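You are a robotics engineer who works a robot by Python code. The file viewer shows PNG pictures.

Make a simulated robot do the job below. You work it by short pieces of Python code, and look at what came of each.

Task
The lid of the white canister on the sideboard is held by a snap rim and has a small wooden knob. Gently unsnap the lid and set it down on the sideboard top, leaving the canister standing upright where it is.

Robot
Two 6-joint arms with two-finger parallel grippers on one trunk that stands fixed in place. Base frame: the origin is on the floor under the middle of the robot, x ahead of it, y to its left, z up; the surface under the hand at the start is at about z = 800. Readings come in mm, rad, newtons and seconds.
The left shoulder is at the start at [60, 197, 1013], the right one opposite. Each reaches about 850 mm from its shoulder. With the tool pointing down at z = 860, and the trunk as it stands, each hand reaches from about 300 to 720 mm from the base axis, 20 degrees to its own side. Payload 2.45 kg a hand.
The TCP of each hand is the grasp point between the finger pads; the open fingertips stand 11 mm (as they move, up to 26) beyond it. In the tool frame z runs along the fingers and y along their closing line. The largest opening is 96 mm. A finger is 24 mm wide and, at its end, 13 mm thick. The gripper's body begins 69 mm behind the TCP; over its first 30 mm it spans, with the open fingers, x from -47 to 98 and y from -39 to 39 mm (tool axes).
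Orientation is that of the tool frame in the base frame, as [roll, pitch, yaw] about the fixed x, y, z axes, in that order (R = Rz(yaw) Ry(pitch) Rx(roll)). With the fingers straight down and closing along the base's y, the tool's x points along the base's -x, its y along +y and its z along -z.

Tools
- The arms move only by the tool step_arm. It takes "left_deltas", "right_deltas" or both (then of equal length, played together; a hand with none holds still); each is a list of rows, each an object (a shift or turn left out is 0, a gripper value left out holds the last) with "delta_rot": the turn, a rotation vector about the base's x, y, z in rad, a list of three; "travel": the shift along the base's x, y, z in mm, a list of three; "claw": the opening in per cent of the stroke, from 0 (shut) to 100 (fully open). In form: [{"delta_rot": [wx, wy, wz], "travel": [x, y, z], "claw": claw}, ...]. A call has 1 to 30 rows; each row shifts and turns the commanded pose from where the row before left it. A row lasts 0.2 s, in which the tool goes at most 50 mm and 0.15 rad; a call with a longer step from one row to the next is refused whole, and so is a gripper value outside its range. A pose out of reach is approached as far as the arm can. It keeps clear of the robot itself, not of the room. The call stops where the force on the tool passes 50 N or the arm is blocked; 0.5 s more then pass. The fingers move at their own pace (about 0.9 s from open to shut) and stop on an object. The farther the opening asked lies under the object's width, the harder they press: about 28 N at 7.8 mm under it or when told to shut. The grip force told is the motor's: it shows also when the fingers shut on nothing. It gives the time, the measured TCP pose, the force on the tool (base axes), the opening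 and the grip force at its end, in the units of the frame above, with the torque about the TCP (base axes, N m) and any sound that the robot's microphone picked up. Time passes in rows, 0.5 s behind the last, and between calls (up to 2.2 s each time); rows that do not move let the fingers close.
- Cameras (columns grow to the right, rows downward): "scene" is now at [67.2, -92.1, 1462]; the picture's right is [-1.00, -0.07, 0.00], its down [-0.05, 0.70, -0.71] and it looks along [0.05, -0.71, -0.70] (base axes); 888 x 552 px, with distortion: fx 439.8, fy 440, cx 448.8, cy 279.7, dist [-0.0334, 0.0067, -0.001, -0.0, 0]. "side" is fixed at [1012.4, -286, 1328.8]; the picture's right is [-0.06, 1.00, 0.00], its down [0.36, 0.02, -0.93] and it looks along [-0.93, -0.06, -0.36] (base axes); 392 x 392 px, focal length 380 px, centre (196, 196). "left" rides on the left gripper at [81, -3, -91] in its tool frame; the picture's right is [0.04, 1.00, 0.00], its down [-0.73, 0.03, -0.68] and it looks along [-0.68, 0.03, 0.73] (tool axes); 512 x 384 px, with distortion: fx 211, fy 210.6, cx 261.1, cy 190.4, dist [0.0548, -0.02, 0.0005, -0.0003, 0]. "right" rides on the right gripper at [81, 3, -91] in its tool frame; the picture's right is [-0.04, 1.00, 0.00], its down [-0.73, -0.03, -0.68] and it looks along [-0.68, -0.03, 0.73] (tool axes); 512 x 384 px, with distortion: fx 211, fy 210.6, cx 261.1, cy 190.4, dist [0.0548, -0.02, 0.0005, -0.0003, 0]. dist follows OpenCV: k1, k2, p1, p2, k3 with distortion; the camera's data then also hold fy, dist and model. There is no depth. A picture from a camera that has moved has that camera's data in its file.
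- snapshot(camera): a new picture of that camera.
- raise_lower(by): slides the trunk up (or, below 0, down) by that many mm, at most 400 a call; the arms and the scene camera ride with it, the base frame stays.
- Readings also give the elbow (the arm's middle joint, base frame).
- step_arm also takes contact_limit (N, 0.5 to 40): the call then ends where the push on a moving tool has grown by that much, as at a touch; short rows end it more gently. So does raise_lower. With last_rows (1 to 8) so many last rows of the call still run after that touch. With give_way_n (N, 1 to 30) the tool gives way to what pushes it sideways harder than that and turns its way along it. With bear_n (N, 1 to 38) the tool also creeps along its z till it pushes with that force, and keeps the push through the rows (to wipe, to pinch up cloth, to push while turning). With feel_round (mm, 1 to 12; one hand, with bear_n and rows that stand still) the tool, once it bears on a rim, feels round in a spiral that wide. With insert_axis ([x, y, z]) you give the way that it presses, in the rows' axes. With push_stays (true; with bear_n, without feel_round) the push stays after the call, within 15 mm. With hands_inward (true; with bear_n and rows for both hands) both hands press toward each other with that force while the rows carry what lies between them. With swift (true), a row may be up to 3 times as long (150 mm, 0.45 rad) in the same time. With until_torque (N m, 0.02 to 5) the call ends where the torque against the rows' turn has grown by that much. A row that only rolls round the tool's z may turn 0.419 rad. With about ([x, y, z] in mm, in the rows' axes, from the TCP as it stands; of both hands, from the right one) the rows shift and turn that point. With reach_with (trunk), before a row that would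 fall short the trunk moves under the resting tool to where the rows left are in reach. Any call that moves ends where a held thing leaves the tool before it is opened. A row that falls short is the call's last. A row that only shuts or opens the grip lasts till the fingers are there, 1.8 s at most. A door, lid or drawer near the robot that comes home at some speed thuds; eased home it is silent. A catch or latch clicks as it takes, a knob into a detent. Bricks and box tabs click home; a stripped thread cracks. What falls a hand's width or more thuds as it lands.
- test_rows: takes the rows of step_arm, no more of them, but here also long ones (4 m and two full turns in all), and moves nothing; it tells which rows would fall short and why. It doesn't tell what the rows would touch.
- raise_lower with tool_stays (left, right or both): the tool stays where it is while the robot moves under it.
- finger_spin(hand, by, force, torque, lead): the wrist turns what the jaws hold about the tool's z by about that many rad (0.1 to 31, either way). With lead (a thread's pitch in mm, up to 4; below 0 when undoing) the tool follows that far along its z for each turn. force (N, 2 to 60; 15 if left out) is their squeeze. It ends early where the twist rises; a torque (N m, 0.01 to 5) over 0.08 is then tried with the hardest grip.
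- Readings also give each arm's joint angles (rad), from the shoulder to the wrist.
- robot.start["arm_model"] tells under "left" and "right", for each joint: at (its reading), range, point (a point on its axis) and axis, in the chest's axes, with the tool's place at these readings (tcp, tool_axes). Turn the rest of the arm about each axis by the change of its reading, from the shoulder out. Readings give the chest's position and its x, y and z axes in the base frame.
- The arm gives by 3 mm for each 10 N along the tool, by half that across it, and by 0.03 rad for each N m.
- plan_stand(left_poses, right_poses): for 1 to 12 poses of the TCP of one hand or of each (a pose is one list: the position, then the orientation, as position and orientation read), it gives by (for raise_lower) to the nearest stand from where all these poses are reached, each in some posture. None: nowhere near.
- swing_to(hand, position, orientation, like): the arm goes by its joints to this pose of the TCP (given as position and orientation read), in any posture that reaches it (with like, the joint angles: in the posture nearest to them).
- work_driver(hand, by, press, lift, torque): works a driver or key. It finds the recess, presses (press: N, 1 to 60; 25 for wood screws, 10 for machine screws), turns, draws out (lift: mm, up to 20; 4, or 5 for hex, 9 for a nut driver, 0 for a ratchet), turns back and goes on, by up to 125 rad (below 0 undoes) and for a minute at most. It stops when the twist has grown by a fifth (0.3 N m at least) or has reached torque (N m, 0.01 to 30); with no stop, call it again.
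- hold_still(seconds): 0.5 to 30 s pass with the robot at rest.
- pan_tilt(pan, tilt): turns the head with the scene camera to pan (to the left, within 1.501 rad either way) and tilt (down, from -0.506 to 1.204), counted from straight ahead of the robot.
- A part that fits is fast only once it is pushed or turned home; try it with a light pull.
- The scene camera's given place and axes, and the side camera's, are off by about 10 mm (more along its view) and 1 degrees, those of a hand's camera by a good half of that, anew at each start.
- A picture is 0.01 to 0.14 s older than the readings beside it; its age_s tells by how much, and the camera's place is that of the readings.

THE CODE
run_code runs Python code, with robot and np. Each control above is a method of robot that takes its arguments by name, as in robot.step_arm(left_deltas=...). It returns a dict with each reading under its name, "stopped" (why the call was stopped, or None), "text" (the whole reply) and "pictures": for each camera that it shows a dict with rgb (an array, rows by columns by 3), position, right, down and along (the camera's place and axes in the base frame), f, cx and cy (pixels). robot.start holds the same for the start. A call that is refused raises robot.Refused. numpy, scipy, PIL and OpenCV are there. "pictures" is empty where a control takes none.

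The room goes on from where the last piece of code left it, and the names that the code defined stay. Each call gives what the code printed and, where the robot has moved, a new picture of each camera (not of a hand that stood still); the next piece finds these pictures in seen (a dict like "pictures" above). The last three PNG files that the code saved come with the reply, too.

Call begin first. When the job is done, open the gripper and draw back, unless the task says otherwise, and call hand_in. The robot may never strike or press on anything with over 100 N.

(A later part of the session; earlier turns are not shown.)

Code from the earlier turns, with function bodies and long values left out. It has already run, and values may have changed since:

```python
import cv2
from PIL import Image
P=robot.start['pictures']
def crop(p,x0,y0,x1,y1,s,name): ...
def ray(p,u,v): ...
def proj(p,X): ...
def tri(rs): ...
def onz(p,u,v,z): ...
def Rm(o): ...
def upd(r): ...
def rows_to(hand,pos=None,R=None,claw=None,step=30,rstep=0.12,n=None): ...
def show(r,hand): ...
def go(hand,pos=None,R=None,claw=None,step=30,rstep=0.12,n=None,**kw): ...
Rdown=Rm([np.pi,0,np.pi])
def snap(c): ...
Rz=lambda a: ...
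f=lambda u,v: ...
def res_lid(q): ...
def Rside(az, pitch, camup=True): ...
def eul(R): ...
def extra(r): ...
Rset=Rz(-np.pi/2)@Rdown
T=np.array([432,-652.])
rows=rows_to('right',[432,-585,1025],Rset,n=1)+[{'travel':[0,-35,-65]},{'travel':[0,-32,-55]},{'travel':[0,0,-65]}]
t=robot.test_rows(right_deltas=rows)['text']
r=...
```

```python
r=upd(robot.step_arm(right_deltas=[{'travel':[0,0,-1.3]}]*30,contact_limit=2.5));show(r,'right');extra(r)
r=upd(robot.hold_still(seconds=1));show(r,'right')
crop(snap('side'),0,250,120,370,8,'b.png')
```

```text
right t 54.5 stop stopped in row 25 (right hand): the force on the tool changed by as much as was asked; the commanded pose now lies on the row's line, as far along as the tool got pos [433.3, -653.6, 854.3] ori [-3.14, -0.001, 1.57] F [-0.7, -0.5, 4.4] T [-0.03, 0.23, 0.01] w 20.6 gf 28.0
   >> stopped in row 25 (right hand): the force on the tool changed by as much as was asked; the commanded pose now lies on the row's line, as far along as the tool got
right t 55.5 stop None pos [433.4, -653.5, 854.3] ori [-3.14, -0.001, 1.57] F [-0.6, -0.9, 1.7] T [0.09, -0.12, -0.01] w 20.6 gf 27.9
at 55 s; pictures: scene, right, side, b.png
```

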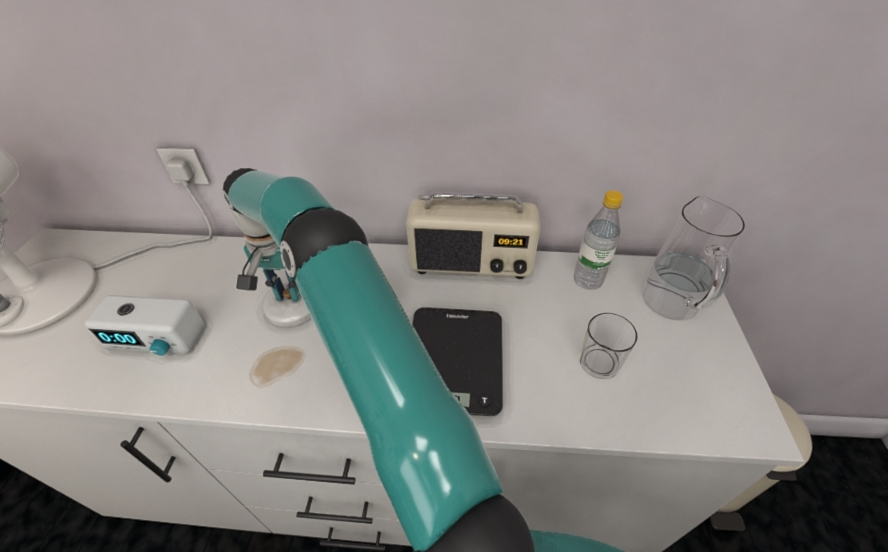

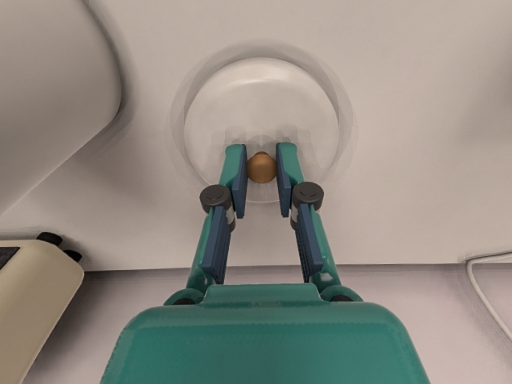

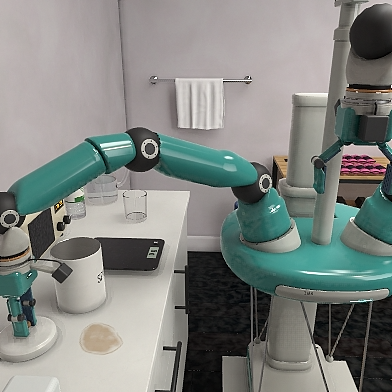

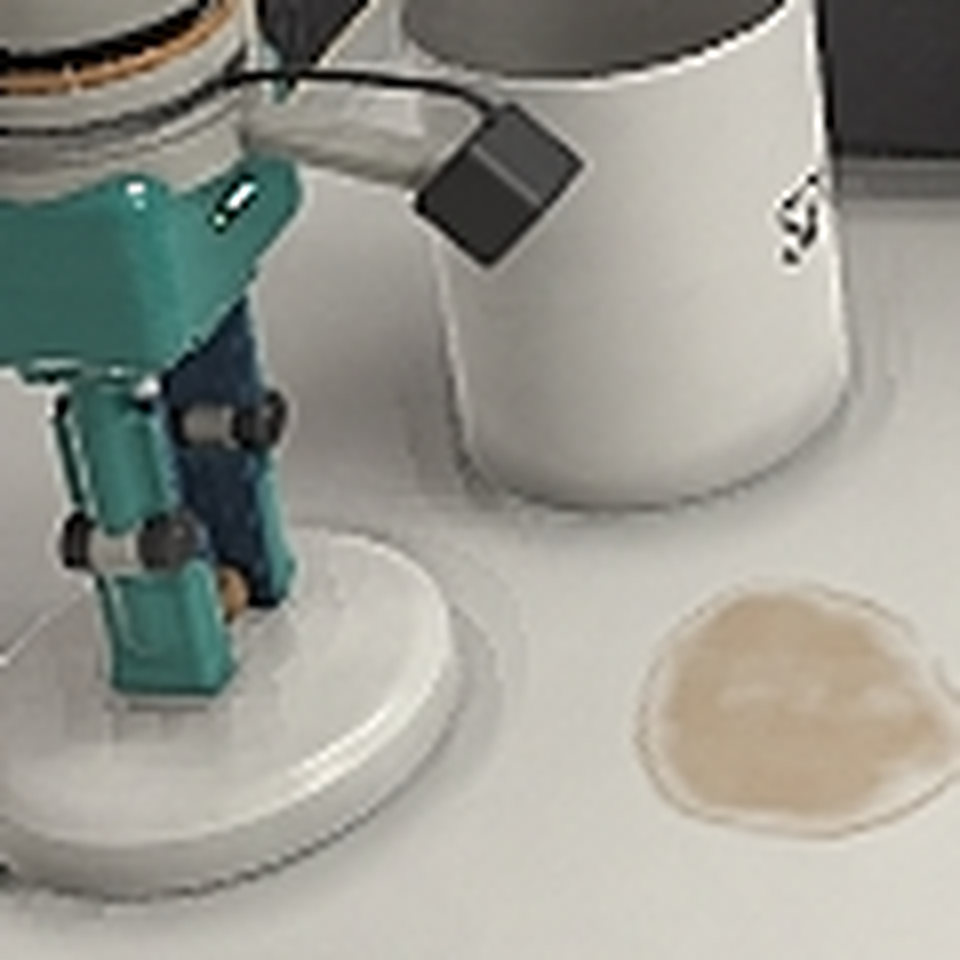

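```python
r=upd(robot.step_arm(right_deltas=[{'claw':28},{'claw':42},{},{}]));show(r,'right');extra(r)
r=go('right',[433,-652,905],Rset,step=5,contact_limit=5);extra(r)
if not r['stopped']:
    r=go('right',[433,-620,960],Rset,step=15);extra(r)
    r=go('right',[420,-560,1030],Rset,step=20);extra(r)
    r=go('right',[370,-480,1065],Rset,step=20,claw=100);extra(r)
sd=snap('side')
a=Image.fromarray(P['side']['rgb']).crop((0,180,200,380)).resize((700,700),Image.LANCZOS)
b=Image.fromarray(sd['rgb']).crop((0,180,200,380)).resize((700,700),Image.LANCZOS)
w=Image.new('RGB',(1400,700));w.paste(a,(0,0));w.paste(b,(700,0));w.save('b.png')
Image.fromarray(snap('right')['rgb']).resize((1280,960),Image.LANCZOS).save('a.png')
```

```text
right t 56.9 stop None pos [432.9, -652.5, 853.6] ori [-3.138, -0.001, 1.57] F [1.4, -0.2, -0.7] T [0.03, 0.02, -0.03] w 40.1 gf 0.0
right t 59.5 stop None pos [432.7, -652.8, 905.0] ori [3.138, -0.001, 1.569] F [-0.2, 0.7, 0.3] T [-0.03, -0.03, 0.04] w 40.1 gf 0.1
right t 61.0 stop None pos [435.4, -617.8, 960.2] ori [3.139, 0.001, 1.569] F [0.5, -0.5, 0.0] T [0.01, 0.01, -0.02] w 40.1 gf 0.1
right t 62.5 stop None pos [420.0, -561.1, 1031.4] ori [-3.139, 0.001, 1.572] F [0.4, -0.1, 0.3] T [0.02, 0.02, 0.03] w 40.1 gf 0.1
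right t 64.2 stop None pos [367.9, -478.1, 1063.1] ori [3.139, 0.001, 1.568] F [-0.5, 0.2, -0.5] T [-0.02, -0.02, 0.0] w 95.4 gf 0.0
at 64 s; pictures: scene, right, side, b.png, a.png
```

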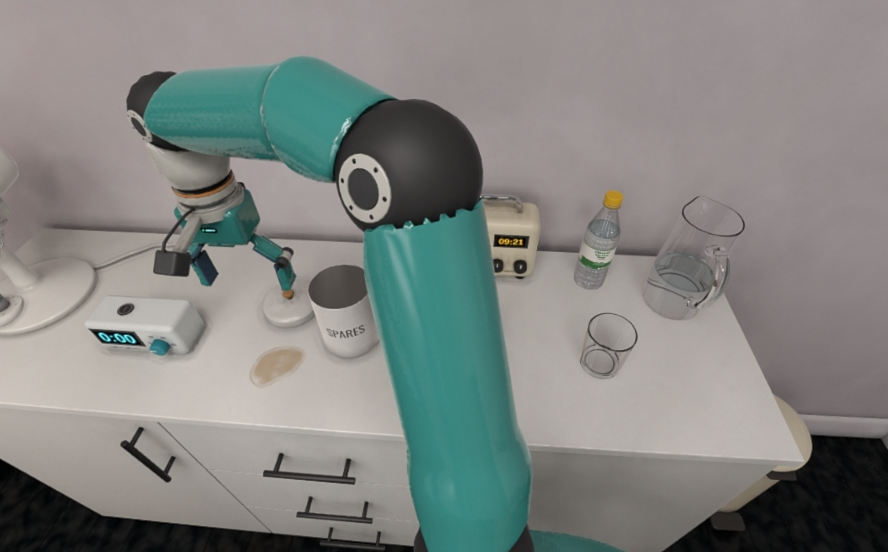

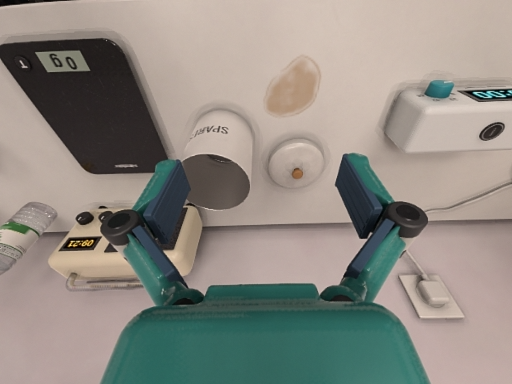

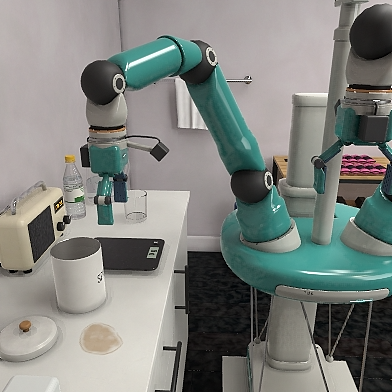

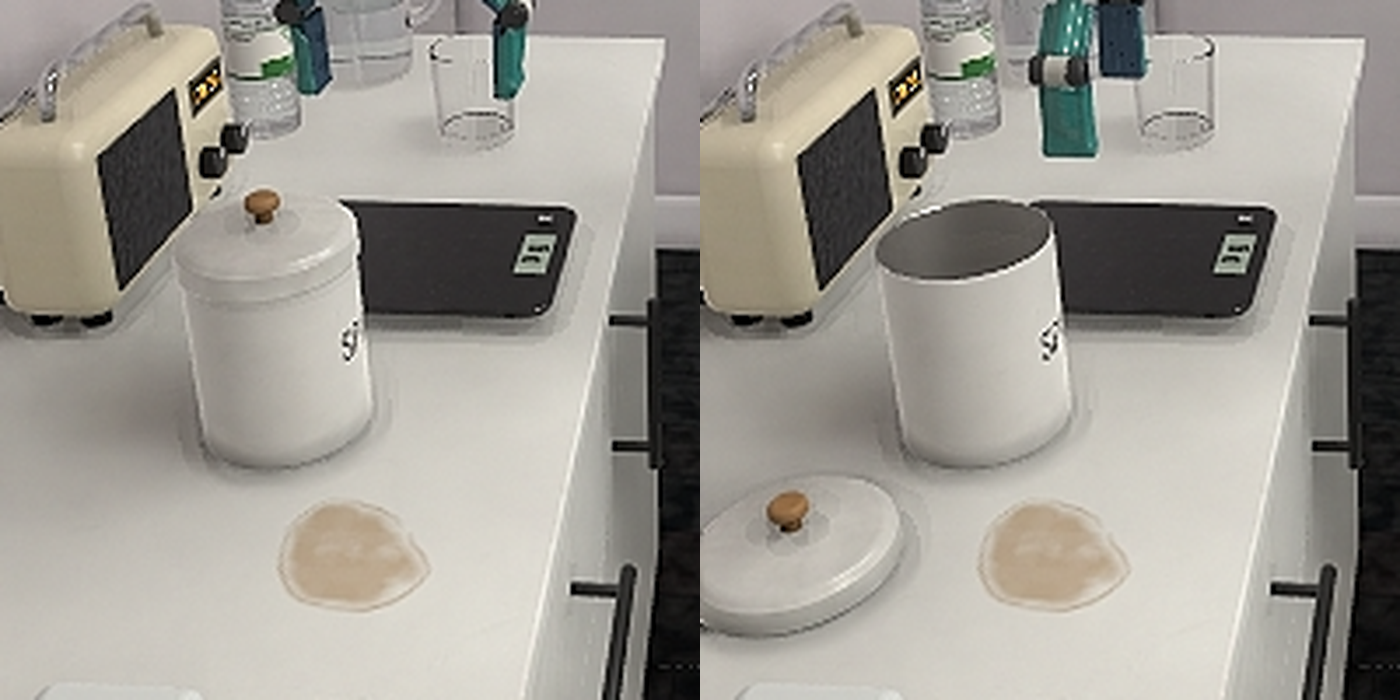

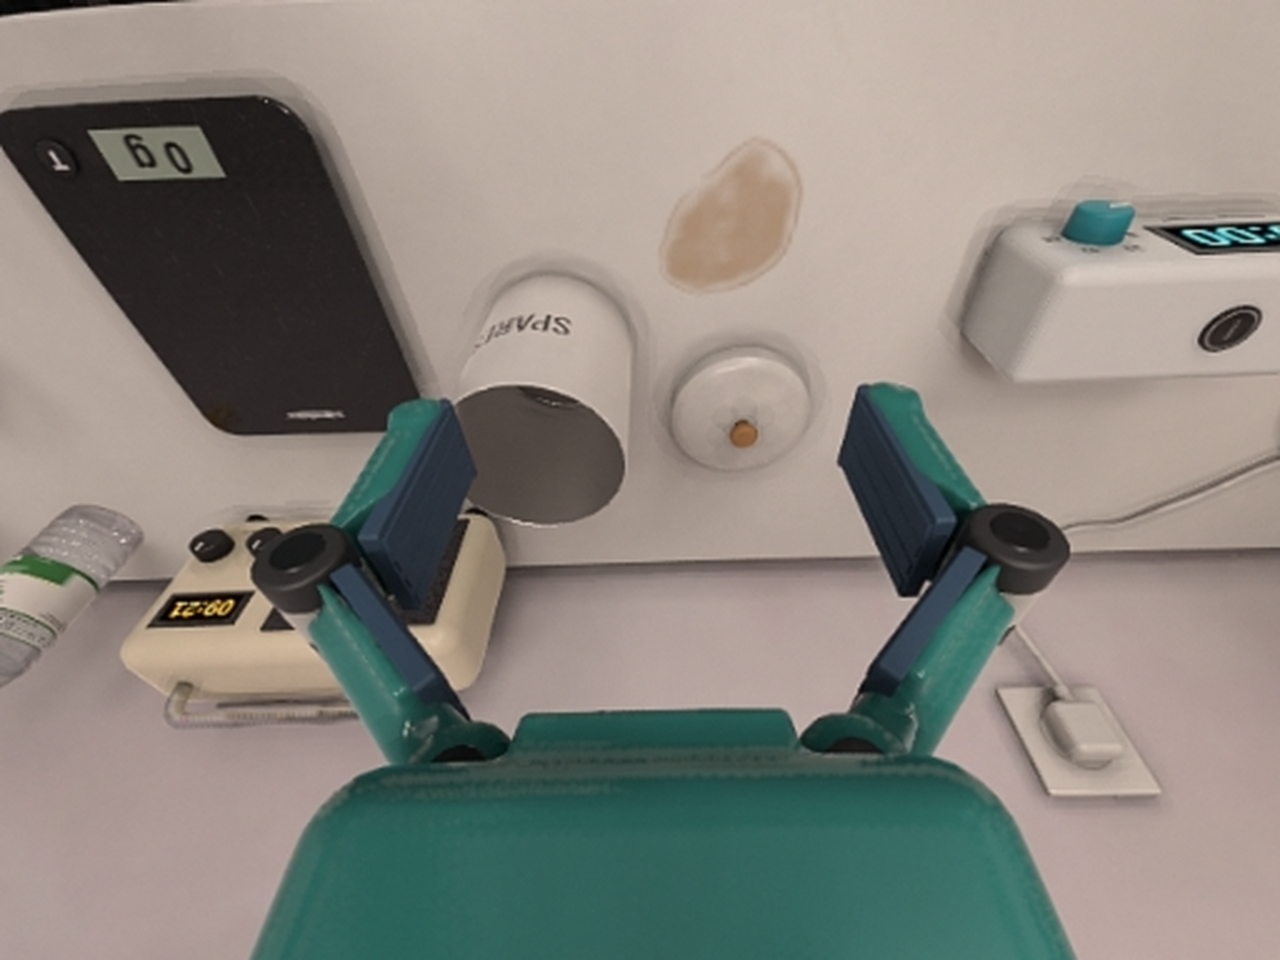

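Request:
hand_in()

```text
Handed in.
```

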